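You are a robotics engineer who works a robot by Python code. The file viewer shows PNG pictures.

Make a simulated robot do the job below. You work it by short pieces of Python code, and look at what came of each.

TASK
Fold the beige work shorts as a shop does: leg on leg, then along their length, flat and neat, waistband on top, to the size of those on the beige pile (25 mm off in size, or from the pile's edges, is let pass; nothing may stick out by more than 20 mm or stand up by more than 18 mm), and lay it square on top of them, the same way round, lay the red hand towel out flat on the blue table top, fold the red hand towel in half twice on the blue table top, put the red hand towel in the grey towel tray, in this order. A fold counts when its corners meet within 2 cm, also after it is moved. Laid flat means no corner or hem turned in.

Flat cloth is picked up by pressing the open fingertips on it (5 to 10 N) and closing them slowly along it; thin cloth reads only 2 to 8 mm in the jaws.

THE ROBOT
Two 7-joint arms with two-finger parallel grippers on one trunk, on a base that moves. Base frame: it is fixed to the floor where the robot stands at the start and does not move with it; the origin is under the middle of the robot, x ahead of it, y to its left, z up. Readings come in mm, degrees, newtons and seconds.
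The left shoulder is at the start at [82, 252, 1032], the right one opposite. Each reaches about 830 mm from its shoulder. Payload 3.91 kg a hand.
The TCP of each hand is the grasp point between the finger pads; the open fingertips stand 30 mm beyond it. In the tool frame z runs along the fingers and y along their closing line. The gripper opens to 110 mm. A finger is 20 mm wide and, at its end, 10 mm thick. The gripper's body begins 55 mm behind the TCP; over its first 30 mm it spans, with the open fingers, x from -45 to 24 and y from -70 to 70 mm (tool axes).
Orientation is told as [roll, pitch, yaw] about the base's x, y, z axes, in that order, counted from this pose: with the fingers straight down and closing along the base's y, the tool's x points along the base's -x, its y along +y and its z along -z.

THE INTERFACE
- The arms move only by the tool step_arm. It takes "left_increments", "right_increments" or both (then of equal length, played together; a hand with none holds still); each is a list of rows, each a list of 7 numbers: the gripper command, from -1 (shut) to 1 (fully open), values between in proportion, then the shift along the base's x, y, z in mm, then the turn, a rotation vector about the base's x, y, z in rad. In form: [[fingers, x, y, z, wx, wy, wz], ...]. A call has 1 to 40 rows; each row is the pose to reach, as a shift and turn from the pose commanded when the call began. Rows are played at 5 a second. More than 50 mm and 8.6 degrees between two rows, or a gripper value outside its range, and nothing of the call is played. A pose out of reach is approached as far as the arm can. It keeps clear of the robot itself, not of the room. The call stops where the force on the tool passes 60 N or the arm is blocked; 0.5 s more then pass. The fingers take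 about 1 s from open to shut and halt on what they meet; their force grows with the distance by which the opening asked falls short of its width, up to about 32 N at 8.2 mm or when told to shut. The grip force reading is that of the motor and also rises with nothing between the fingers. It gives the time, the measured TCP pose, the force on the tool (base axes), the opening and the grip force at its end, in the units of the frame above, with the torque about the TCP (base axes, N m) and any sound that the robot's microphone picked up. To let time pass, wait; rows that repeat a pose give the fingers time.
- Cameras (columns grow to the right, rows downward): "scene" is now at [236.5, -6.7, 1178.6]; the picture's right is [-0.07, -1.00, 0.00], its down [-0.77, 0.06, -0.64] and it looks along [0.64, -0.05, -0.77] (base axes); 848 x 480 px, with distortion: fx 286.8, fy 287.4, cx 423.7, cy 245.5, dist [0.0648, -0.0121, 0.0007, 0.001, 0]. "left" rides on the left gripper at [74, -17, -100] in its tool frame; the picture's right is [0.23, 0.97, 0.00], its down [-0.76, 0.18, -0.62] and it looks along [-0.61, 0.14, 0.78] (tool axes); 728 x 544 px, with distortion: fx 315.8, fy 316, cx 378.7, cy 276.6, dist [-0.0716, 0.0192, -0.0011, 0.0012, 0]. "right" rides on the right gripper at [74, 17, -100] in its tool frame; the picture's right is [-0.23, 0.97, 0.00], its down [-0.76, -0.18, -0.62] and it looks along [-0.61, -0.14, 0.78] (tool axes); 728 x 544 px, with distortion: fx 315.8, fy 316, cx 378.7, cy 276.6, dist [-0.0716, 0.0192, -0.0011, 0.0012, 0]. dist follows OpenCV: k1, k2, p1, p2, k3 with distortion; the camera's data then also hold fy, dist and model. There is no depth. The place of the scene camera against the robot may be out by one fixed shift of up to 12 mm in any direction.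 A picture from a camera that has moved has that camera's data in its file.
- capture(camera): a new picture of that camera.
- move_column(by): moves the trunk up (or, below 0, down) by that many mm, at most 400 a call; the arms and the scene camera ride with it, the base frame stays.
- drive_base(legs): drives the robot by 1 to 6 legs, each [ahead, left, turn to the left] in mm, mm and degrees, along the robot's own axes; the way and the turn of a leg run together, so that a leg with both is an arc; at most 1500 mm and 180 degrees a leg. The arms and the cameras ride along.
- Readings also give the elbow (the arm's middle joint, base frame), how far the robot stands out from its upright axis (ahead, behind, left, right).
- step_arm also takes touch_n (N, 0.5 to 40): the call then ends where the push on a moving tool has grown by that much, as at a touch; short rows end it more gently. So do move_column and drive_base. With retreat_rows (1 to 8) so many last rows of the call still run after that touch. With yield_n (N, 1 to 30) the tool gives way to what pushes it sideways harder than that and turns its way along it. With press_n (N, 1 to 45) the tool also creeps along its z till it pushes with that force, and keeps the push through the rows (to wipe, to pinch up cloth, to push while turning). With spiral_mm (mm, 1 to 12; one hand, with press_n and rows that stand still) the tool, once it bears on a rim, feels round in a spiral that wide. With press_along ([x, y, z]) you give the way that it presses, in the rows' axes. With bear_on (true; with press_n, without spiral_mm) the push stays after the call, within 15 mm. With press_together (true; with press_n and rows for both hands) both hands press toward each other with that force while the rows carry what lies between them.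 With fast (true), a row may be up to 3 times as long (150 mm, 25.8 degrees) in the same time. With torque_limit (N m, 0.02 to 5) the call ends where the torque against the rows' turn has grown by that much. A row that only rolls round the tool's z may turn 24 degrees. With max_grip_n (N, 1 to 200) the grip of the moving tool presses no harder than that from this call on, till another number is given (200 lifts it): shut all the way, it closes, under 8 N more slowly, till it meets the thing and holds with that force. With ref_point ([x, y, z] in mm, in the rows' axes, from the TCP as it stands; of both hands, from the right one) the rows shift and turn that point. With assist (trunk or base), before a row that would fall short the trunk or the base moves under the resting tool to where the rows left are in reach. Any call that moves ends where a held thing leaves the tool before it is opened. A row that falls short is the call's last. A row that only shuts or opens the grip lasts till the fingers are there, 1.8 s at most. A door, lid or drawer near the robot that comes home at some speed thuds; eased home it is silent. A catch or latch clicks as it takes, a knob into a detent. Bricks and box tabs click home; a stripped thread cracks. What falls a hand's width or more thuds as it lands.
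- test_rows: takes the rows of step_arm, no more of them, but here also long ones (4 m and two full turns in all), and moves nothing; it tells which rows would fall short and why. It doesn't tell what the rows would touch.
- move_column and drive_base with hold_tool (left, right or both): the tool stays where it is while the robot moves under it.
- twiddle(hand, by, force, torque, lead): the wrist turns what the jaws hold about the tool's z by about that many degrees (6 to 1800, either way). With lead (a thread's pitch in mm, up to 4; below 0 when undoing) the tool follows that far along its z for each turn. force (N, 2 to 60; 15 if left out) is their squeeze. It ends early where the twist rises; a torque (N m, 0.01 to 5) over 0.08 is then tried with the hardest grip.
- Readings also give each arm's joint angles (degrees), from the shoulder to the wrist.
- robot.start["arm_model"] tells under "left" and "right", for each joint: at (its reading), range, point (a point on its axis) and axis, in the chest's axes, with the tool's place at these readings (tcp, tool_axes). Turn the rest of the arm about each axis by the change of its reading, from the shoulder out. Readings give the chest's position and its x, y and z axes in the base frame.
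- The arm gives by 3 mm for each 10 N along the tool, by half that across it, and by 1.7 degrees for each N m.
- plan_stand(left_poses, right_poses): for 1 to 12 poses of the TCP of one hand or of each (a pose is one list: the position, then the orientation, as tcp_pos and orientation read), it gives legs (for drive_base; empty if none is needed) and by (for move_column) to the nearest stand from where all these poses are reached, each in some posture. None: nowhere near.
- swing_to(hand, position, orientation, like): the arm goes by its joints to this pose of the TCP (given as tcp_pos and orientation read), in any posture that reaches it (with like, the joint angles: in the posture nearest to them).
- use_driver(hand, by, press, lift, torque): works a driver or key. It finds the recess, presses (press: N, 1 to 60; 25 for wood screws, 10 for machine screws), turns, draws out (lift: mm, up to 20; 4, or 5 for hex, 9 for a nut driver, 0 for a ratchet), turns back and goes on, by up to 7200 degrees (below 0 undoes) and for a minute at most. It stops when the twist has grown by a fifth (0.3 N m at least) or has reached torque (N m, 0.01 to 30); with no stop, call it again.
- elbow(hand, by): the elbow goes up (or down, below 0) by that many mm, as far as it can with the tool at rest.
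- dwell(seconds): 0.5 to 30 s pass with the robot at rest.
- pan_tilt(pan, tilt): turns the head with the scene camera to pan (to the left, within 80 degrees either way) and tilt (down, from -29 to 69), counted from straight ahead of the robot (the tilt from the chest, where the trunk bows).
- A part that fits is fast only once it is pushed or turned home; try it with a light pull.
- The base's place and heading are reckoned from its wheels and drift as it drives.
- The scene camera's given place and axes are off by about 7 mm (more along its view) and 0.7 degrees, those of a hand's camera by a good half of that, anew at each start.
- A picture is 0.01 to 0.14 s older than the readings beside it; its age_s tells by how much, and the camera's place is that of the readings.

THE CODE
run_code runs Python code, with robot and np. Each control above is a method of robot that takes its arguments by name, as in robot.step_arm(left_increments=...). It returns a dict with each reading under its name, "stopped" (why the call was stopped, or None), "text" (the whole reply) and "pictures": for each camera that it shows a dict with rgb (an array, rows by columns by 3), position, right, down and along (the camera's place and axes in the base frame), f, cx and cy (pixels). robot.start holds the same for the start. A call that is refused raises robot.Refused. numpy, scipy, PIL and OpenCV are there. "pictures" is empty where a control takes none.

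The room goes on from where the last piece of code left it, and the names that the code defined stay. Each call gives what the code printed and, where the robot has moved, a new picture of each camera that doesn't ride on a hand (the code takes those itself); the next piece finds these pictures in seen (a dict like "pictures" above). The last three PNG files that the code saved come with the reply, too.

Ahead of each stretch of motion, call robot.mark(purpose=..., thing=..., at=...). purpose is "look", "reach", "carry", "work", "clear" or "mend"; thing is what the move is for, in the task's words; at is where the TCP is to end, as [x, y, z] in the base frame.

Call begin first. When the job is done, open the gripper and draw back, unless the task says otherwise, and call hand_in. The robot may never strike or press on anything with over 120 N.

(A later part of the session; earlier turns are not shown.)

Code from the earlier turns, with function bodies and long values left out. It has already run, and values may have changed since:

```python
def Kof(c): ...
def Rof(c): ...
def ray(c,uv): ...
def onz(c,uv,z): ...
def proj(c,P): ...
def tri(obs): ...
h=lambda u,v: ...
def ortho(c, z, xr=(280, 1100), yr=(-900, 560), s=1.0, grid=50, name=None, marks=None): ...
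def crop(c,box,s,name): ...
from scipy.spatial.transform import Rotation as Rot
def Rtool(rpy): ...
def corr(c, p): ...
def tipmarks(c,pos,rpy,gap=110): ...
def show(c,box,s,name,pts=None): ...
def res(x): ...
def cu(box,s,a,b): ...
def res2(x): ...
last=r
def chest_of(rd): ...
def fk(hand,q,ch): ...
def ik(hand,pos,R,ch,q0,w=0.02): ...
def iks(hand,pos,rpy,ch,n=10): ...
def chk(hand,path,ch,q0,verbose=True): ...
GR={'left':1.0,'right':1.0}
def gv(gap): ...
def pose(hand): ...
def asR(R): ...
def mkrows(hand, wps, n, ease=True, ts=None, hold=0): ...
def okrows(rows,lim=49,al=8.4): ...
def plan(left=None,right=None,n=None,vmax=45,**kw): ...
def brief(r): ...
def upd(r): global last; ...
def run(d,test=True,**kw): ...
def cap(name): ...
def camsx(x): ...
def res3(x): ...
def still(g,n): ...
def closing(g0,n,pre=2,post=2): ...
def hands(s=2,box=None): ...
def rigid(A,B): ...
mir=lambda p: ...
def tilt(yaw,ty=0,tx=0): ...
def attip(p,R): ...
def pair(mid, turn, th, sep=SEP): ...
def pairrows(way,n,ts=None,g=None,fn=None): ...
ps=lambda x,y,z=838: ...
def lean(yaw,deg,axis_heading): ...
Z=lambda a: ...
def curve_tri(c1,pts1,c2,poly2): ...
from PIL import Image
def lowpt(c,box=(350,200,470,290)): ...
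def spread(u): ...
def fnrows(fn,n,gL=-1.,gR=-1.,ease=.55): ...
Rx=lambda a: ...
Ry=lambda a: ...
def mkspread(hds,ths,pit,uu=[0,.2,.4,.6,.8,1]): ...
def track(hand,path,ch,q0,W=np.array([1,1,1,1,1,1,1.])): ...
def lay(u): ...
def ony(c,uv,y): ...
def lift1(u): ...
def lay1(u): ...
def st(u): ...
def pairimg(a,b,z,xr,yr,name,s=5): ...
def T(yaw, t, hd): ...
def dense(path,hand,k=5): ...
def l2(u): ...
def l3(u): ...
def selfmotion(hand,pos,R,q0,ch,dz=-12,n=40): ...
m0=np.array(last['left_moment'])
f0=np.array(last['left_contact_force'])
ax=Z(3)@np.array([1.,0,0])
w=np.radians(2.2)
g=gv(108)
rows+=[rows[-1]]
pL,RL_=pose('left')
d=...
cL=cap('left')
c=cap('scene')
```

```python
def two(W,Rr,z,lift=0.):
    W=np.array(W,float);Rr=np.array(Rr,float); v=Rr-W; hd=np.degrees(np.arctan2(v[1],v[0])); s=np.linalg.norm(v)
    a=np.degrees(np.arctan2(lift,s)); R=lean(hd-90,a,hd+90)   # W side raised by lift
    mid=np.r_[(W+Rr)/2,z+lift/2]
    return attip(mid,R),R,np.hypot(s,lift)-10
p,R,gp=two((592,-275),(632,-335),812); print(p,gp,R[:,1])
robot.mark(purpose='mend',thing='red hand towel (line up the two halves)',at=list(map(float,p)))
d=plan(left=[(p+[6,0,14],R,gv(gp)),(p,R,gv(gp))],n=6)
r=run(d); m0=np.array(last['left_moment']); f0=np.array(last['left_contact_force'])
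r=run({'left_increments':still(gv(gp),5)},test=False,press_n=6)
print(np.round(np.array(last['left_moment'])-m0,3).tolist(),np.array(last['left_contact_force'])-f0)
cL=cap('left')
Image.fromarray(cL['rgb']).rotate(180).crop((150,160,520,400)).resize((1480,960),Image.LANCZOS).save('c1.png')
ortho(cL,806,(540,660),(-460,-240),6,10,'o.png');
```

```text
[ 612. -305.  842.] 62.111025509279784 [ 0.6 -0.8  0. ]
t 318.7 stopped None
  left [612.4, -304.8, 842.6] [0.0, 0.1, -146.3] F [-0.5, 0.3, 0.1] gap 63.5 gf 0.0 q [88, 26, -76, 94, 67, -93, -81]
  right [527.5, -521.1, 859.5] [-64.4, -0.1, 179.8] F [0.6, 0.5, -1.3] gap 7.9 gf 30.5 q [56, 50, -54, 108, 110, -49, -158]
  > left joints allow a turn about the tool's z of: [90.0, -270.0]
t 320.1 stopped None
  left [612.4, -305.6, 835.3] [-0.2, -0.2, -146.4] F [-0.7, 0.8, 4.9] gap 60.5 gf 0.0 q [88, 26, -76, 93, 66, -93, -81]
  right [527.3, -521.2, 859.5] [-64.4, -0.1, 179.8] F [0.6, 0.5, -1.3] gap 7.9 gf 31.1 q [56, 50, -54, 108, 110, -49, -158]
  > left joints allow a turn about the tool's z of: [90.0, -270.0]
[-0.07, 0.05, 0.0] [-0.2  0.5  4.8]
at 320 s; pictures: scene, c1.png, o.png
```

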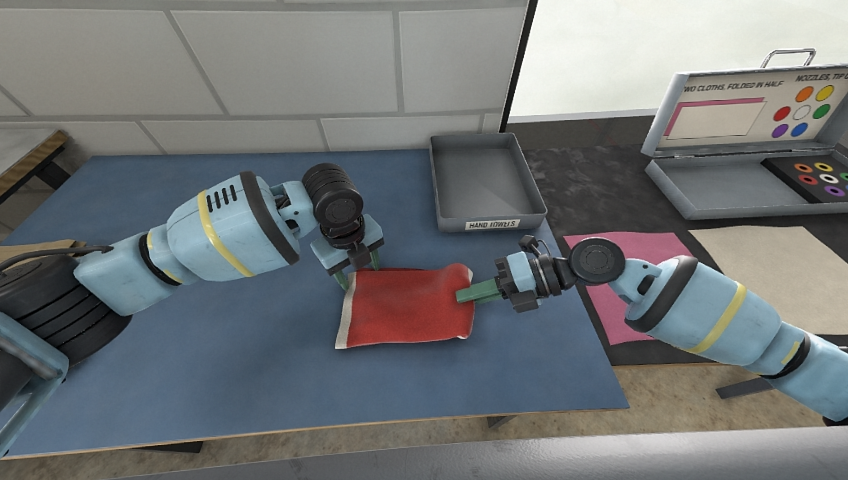

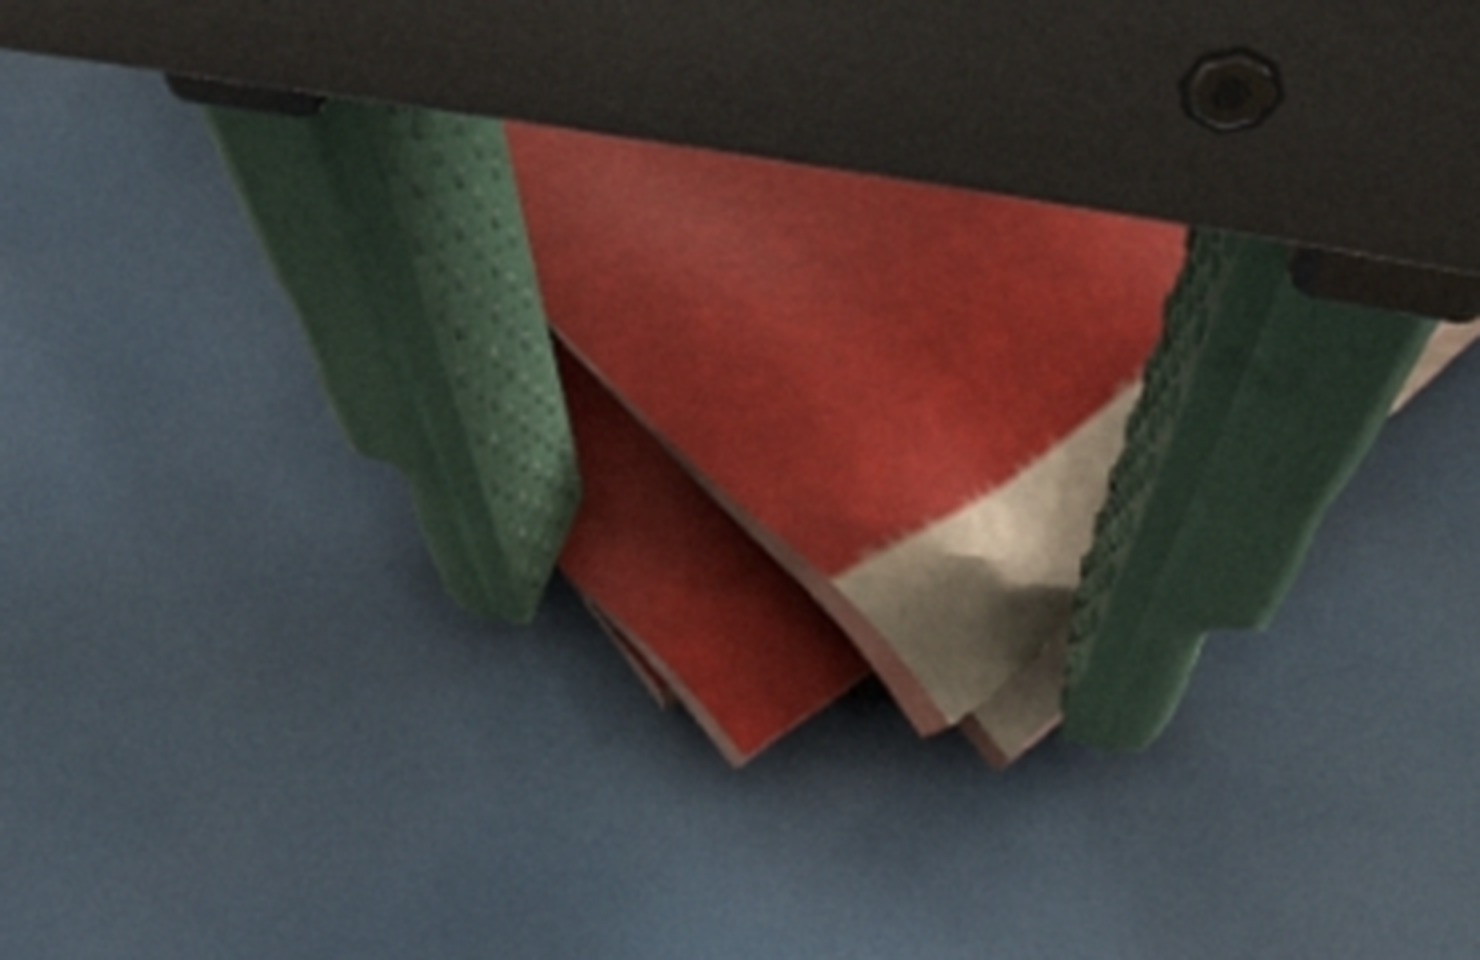

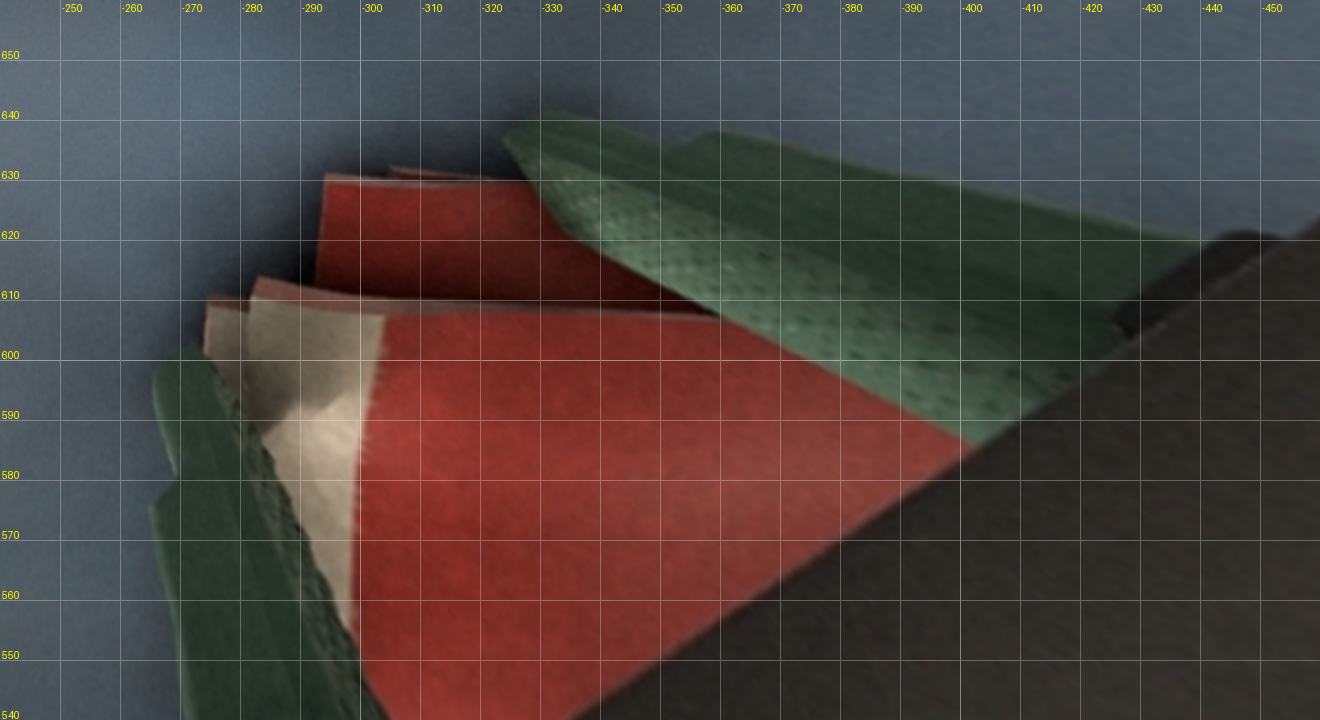

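```python
pL,RL_=pose('left'); tp=pL+30*RL_[:,2]; s=(last['left_finger_gap']+10)/2
W0=(tp-s*RL_[:,1])[:2]; R0p=(tp+s*RL_[:,1])[:2]; print(W0,R0p)
rows=[]
for k in (0.5,1,1):
    p,R,gp=two(W0,R0p+np.array([-18*k,0]),tp[2]); rows.append([gv(gp)]+list(map(float,p-pL))+list(map(float,Rot.from_matrix(R@RL_.T).as_rotvec())))
print(np.round(rows,2))
r=run({'left_increments':rows},test=False,press_n=6)
cL=cap('left')
Image.fromarray(cL['rgb']).rotate(180).crop((150,160,520,400)).resize((1480,960),Image.LANCZOS).save('c1.png')
ortho(cL,806,(540,660),(-460,-240),6,10,'o.png');
c=cap('scene'); ortho(c,812,(400,660),(-580,-200),3.5,25,'s.png');
```

```text
[ 592.7 -276.2] [ 631.8 -334.9]
[[ 0.  -4.7  0.   0.  -0.  -0.  -0.1]
 [-0.1 -9.2  0.   0.  -0.  -0.  -0.2]
 [-0.1 -9.2  0.   0.  -0.  -0.  -0.2]]
t 321.1 stopped None
  left [603.6, -305.9, 834.8] [0.4, 0.2, -160.0] F [0.3, -0.2, 6.0] gap 51.8 gf 0.1 q [88, 27, -78, 96, 67, -91, -93]
  right [527.3, -521.2, 859.6] [-64.4, -0.1, 179.8] F [0.5, 0.6, -1.3] gap 7.9 gf 30.2 q [56, 50, -54, 108, 110, -49, -158]
  > left joints allow a turn about the tool's z of: [80.0, -280.0]
at 321 s; pictures: scene, c1.png, o.png, s.png
```

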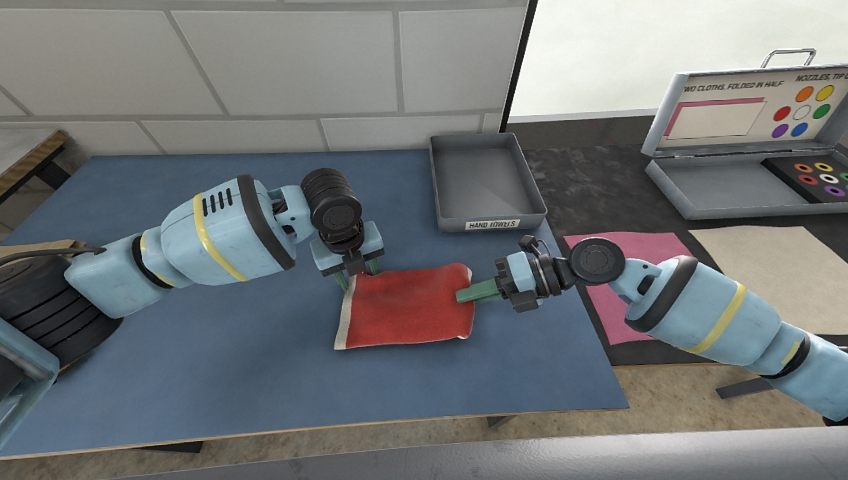

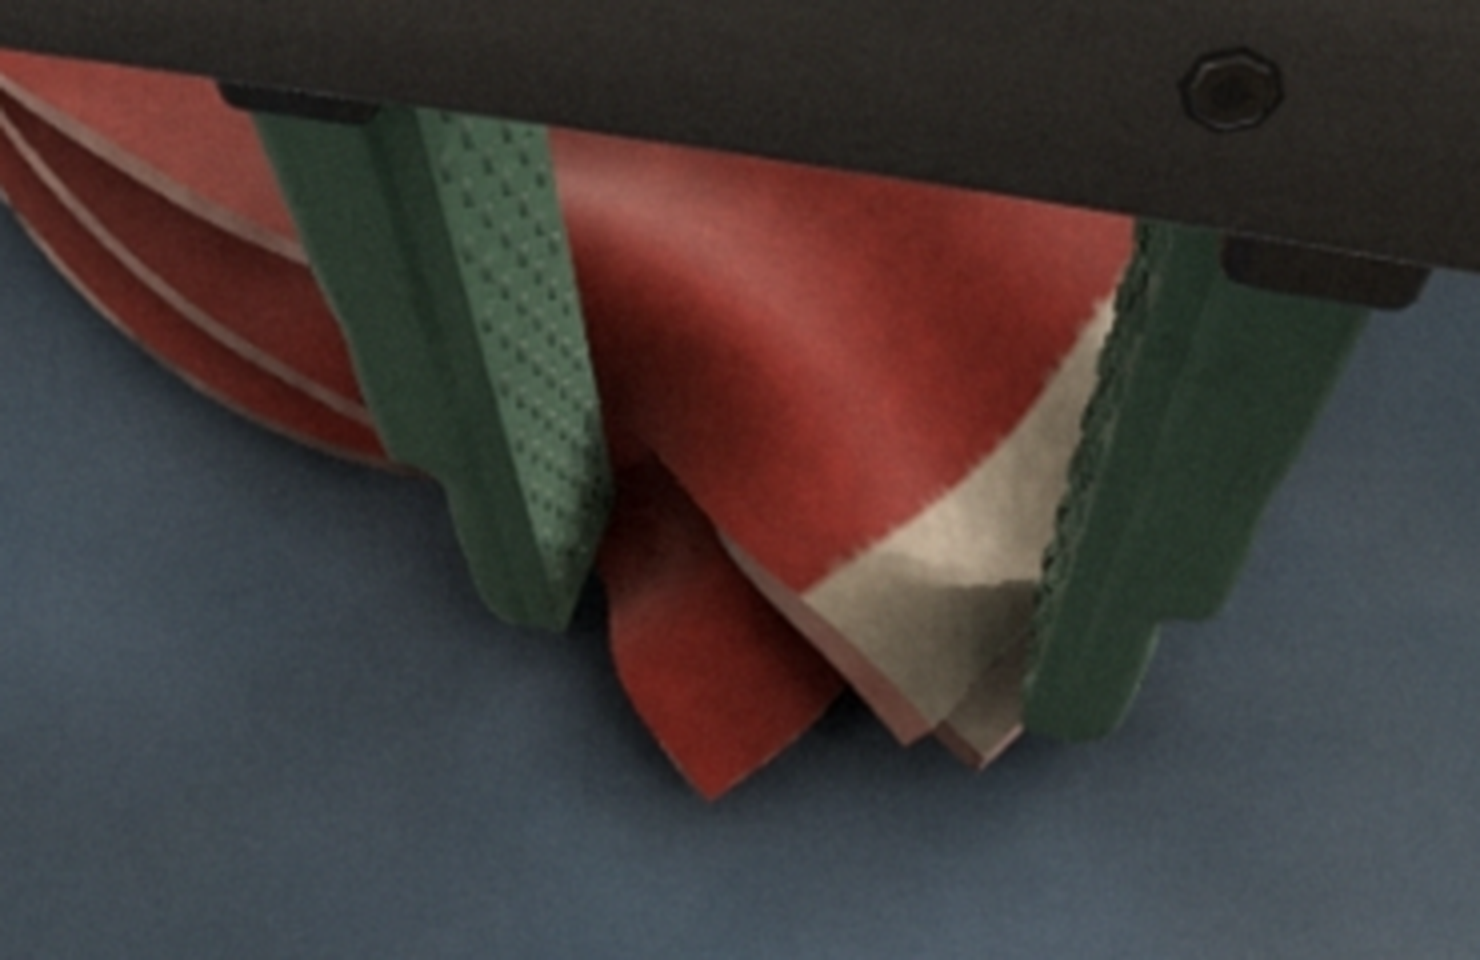

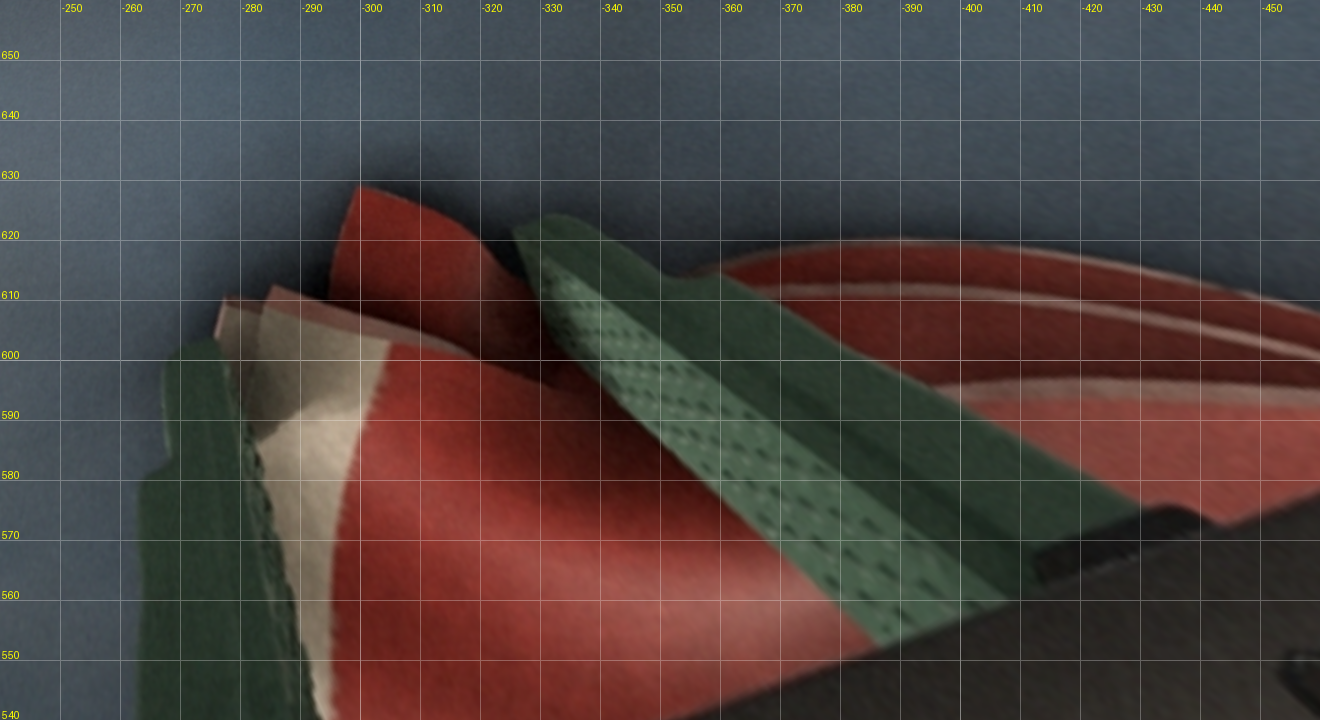

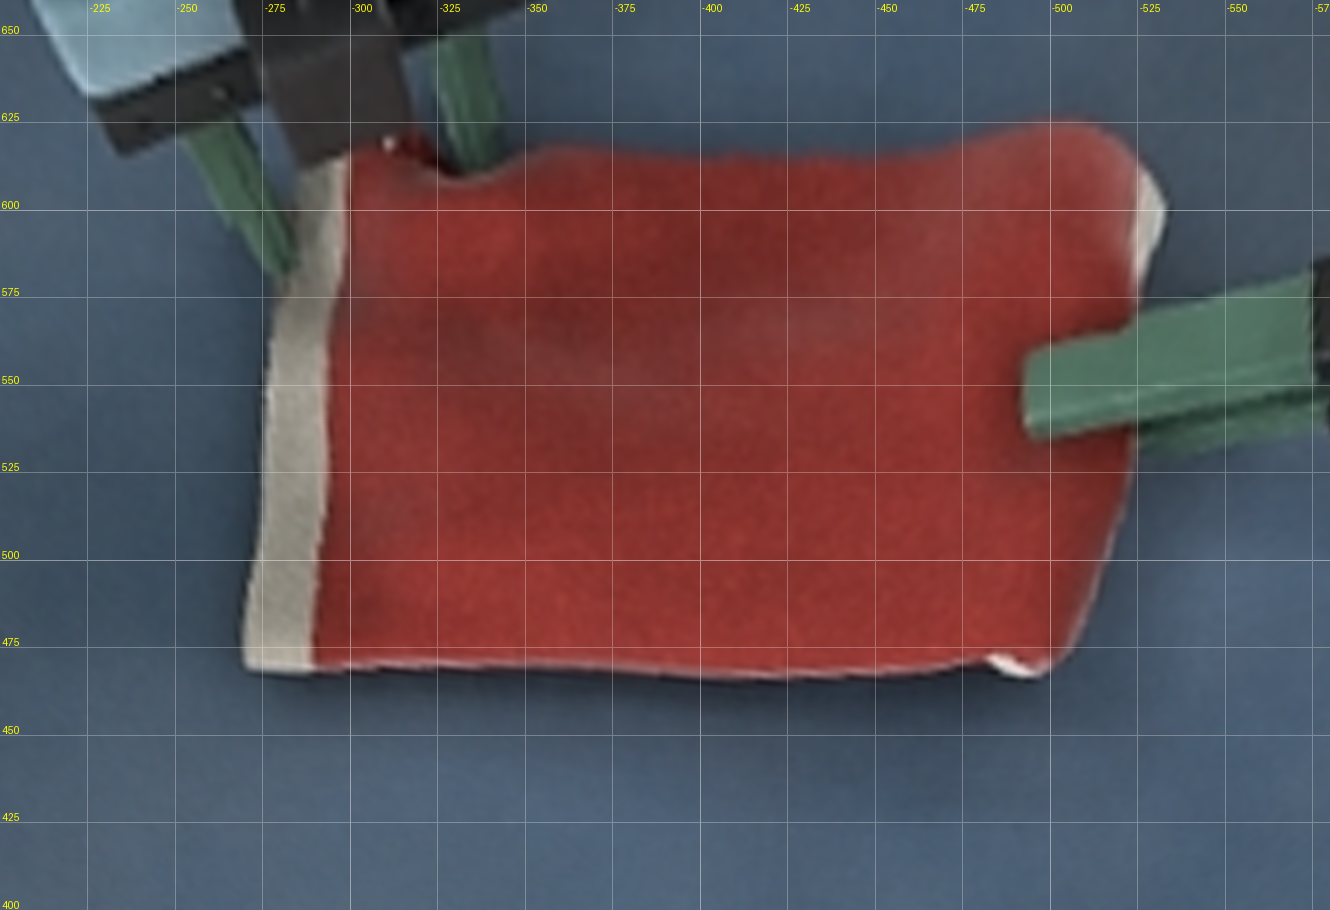

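```python
g=GR['left']
rows=[[g,19*k,0,0,0,0,0] for k in (.25,.55,.85,1,1)]
r=run({'left_increments':rows},test=False,press_n=6)
cL=cap('left')
Image.fromarray(cL['rgb']).rotate(180).crop((150,160,520,400)).resize((1480,960),Image.LANCZOS).save('c1.png')
ortho(cL,806,(540,660),(-460,-240),6,10,'o.png');
c=cap('scene'); ortho(c,812,(400,660),(-580,-200),3.5,25,'s.png');
```

```text
t 322.6 stopped None
  left [621.2, -305.7, 834.4] [0.2, -0.1, -160.1] F [-2.9, -0.2, 7.0] gap 52.0 gf 0.0 q [89, 25, -77, 91, 67, -91, -96]
  right [527.2, -521.1, 859.7] [-64.4, 0.0, 179.8] F [0.4, 0.8, -1.2] gap 7.9 gf 30.6 q [56, 50, -54, 108, 110, -48, -158]
  > left joints allow a turn about the tool's z of: [80.0, -290.0]
at 323 s; pictures: scene, c1.png, o.png, s.png
```

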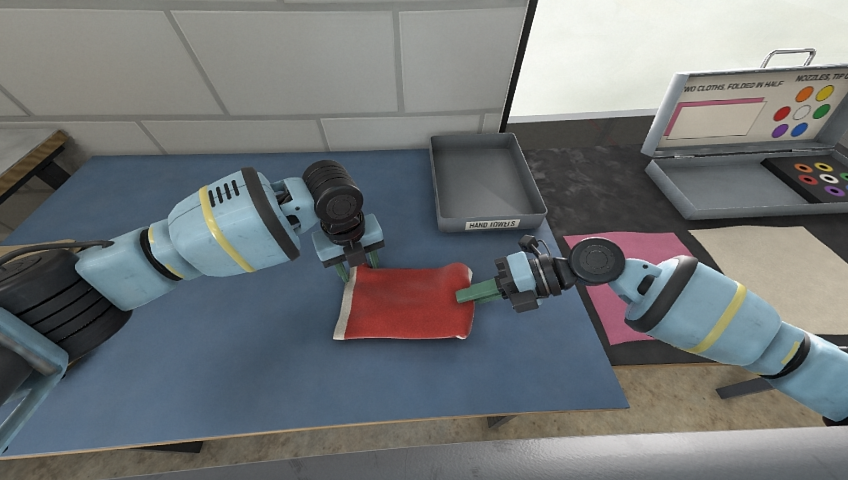

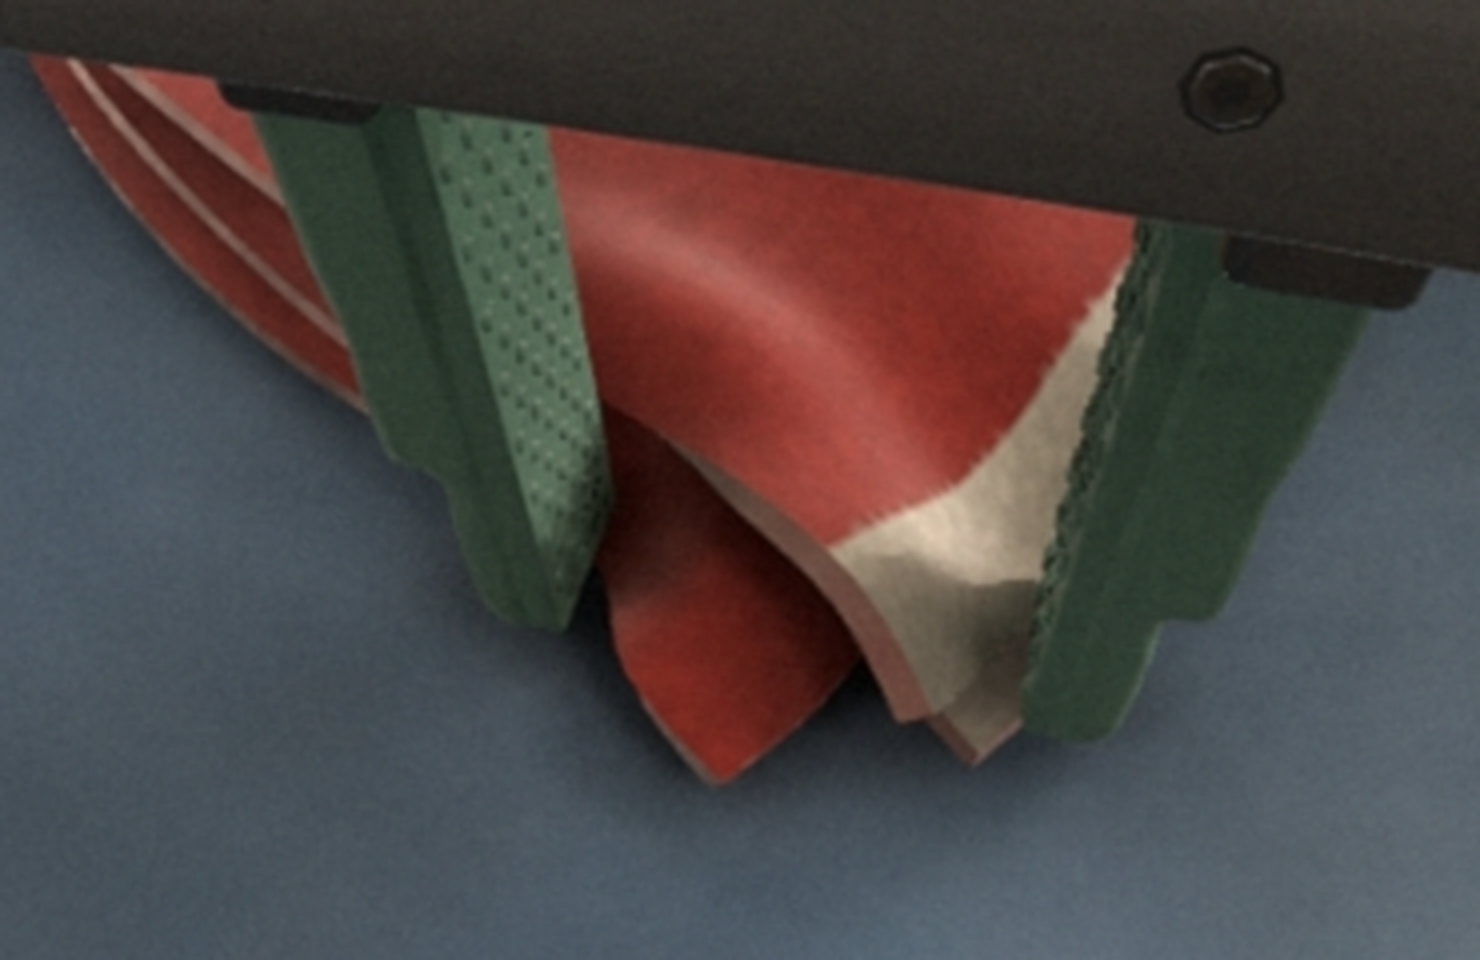

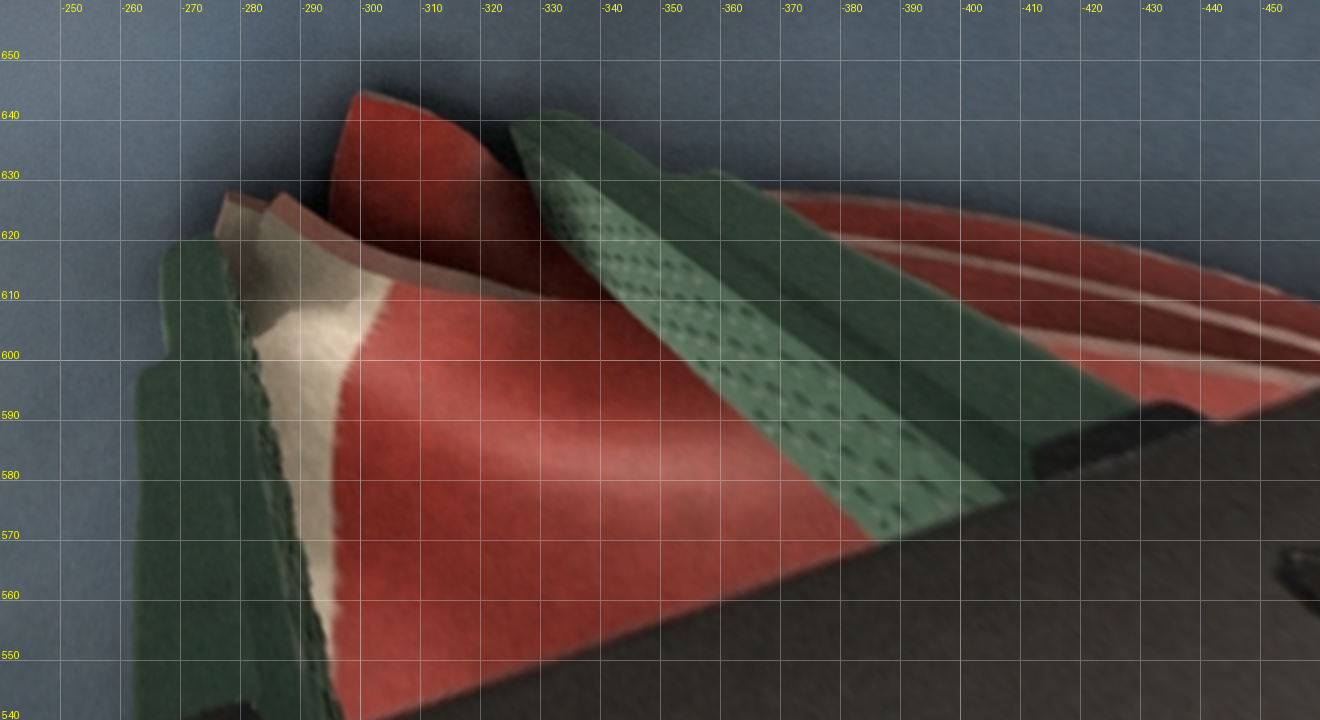

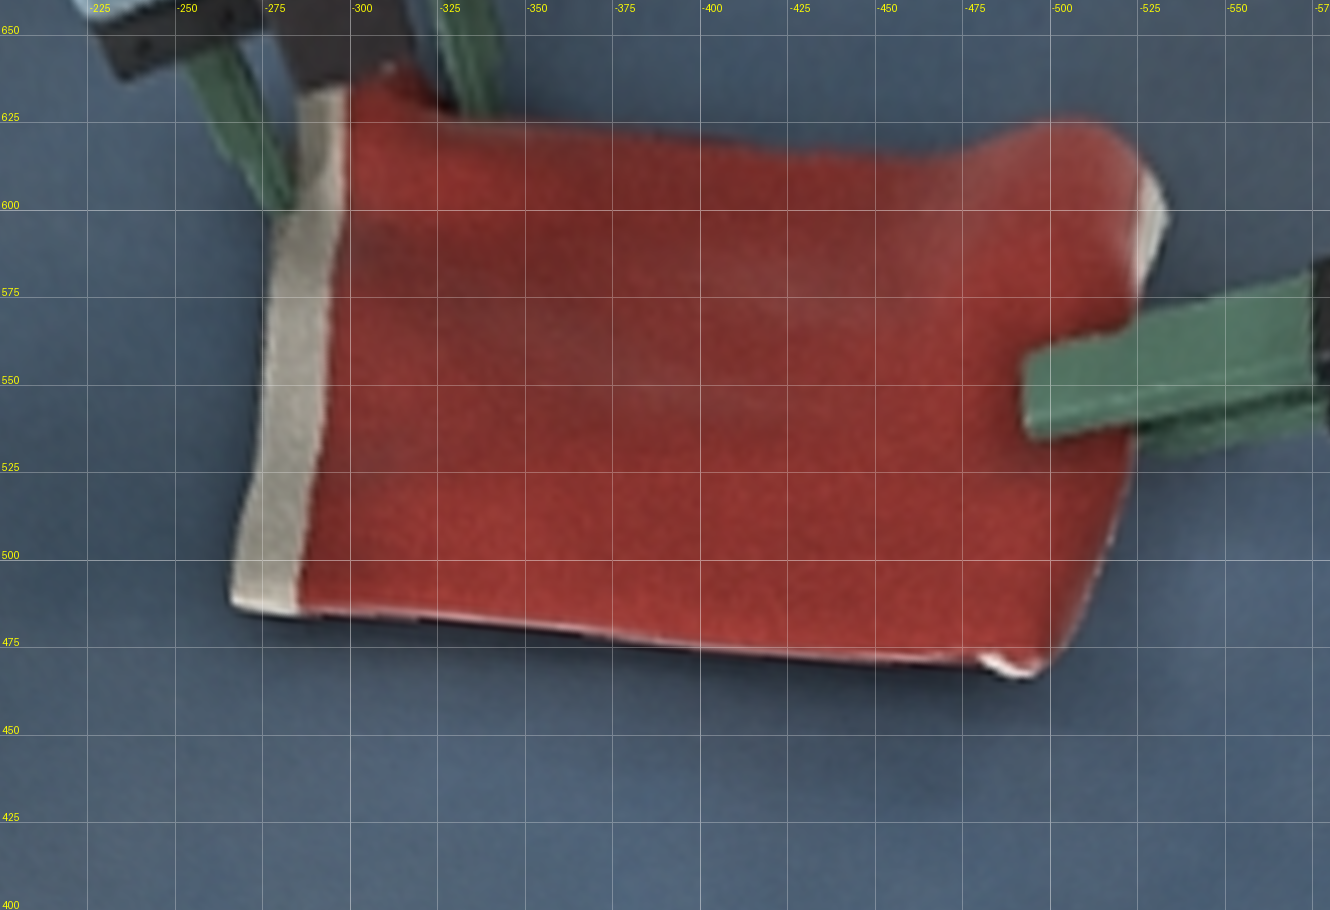

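```python
pL,RL_=pose('left'); tp=pL+30*RL_[:,2]; s=(last['left_finger_gap']+10)/2
piv=tp+(s+2)*RL_[:,1]; axv=np.cross([0,0,1.],RL_[:,1]); axv/=np.linalg.norm(axv)
rows=[]
for a in (7,14,17):
    Rr_=Rot.from_rotvec(axv*np.radians(a)); p=piv+Rr_.apply(pL-piv)+[0,0,.6]
    rows.append([GR['left']]+list(map(float,p-pL))+list(map(float,Rr_.as_rotvec())))
print('W rises',(Rr_.apply(tp-s*RL_[:,1]-piv)).round(1))
r=run({'left_increments':rows})
cL=cap('left')
Image.fromarray(cL['rgb']).rotate(180).crop((150,160,520,400)).resize((1480,960),Image.LANCZOS).save('c1.png')
ortho(cL,806,(540,660),(-460,-240),6,10,'o.png');
c=cap('scene'); ortho(c,812,(400,660),(-580,-200),3.5,25,'s.png');
```

```text
W rises [-20.9  57.6  18.5]
t 323.5 stopped None
  left [625.2, -315.3, 842.7] [-17.0, 0.0, -160.2] F [-0.3, 0.4, 3.9] gap 51.8 gf 0.0 q [94, 14, -83, 78, 68, -105, -96]
  right [527.4, -521.2, 859.7] [-64.4, -0.1, 179.8] F [0.3, 0.5, -1.1] gap 7.9 gf 30.6 q [56, 50, -54, 108, 110, -49, -158]
  > left joints allow a turn about the tool's z of: [70.0, -270.0]
at 324 s; pictures: scene, c1.png, o.png, s.png
```

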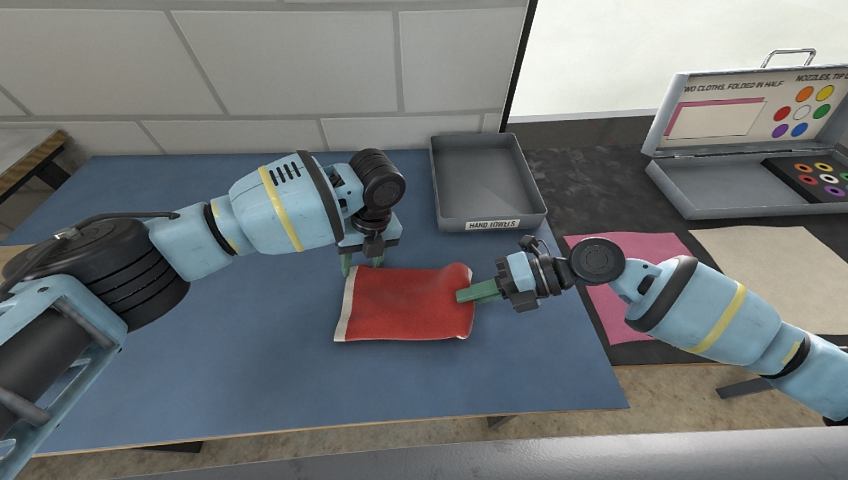

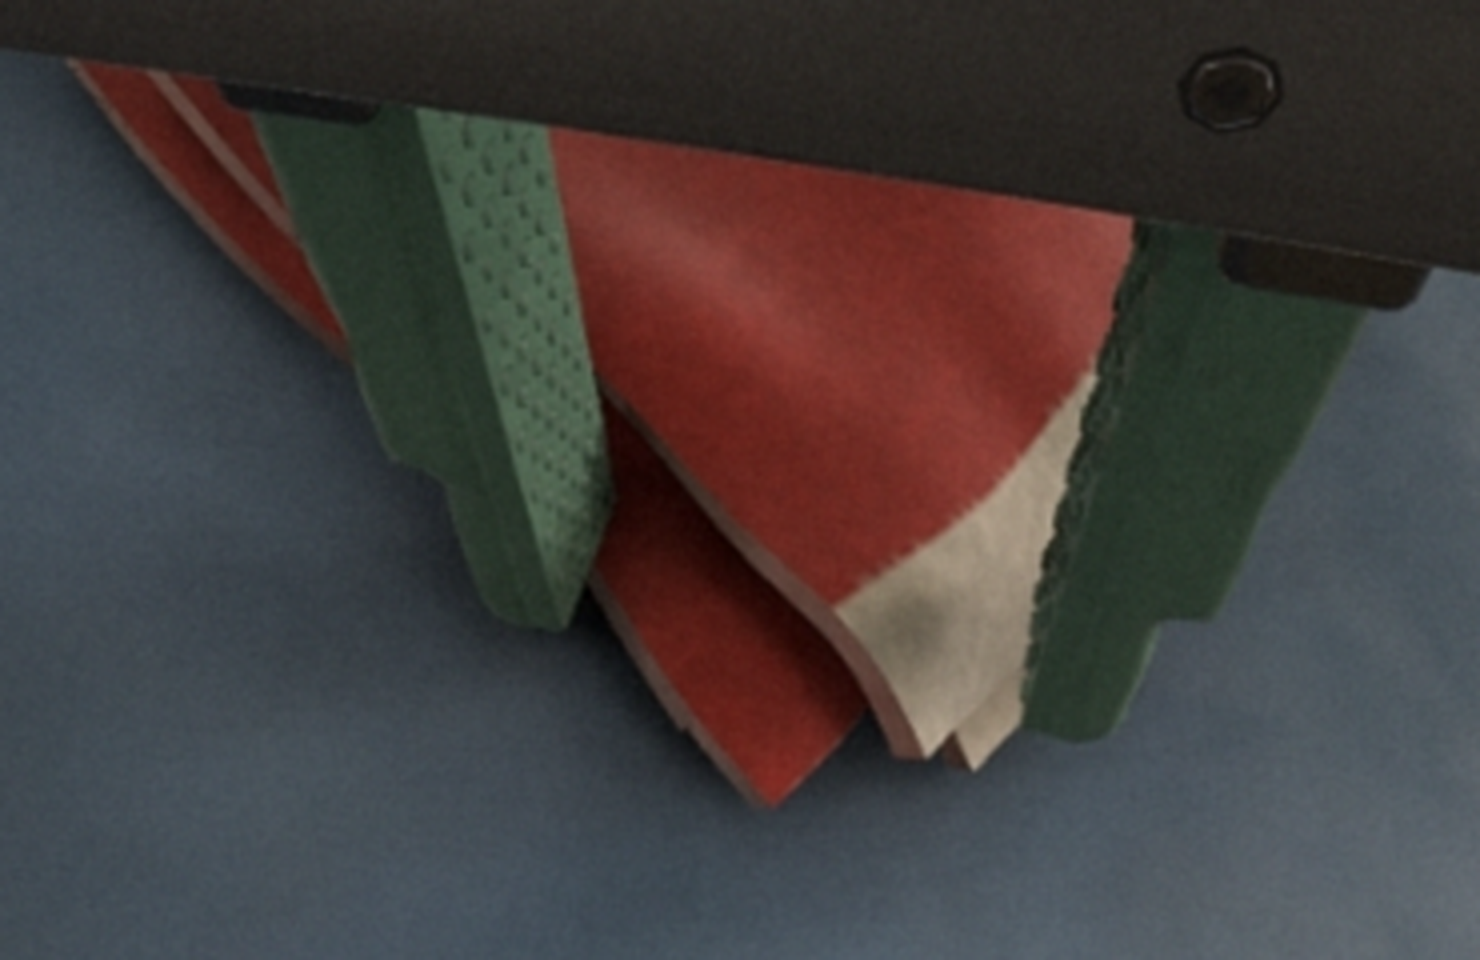

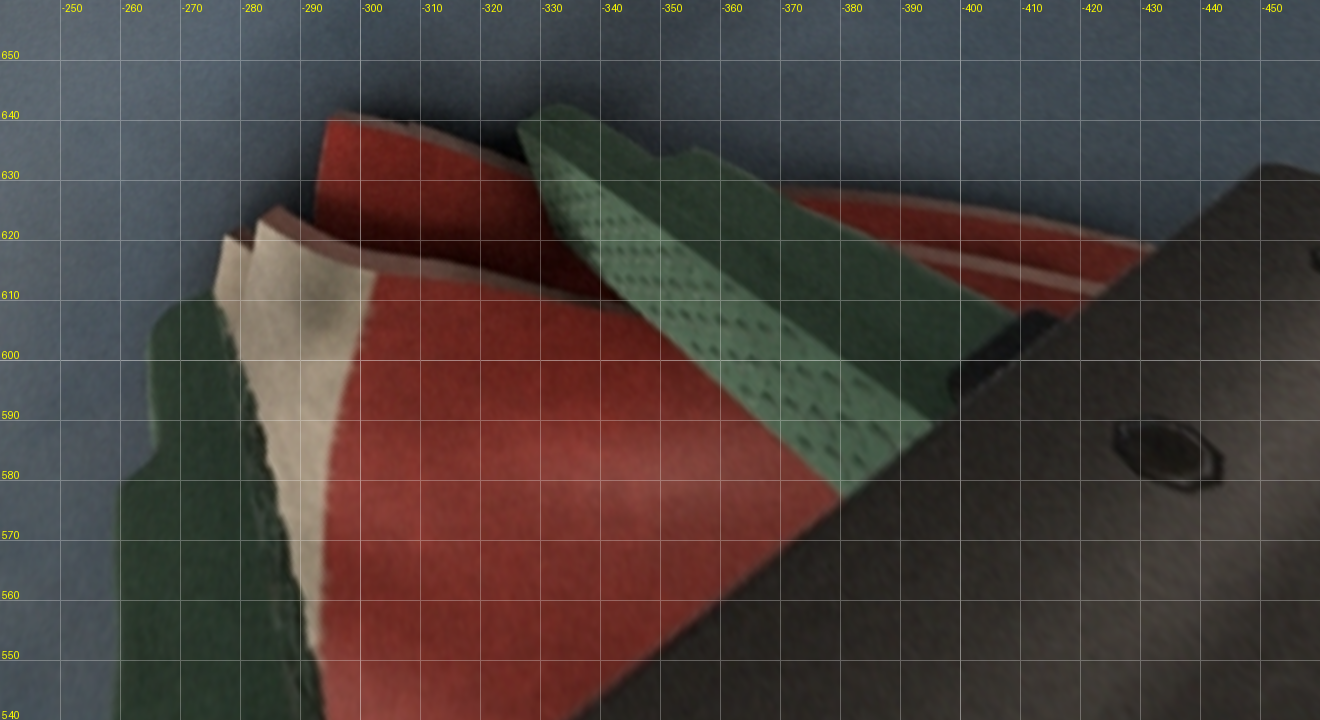

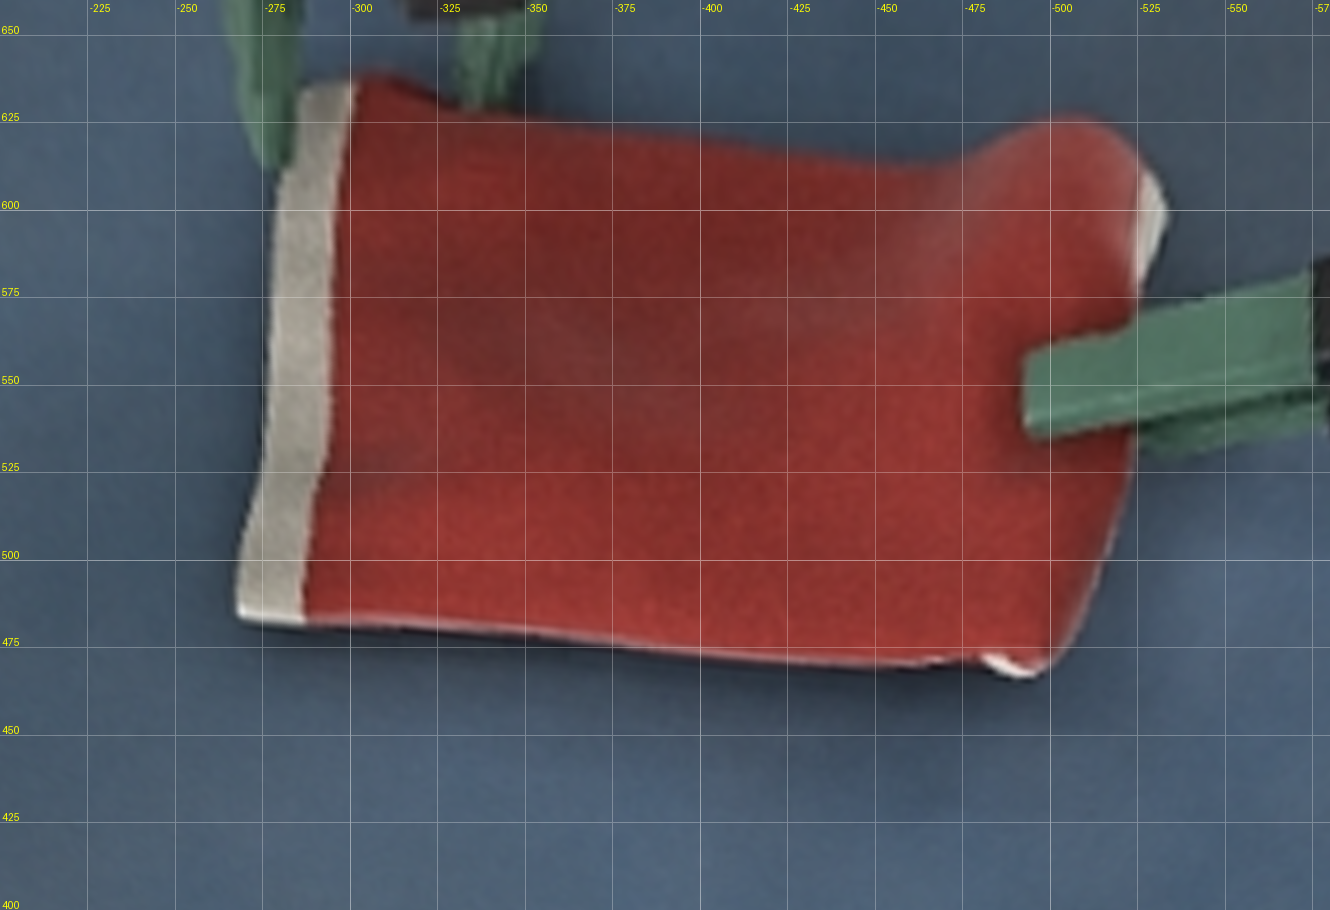

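```python
import inspect
cS=cap('scene'); cL,cR=hands()
ortho(cS,806,(400,720),(-620,-200),3,20,'o.png')
```

```text
at 324 s; pictures: c1.png, c2.png, o.png
```

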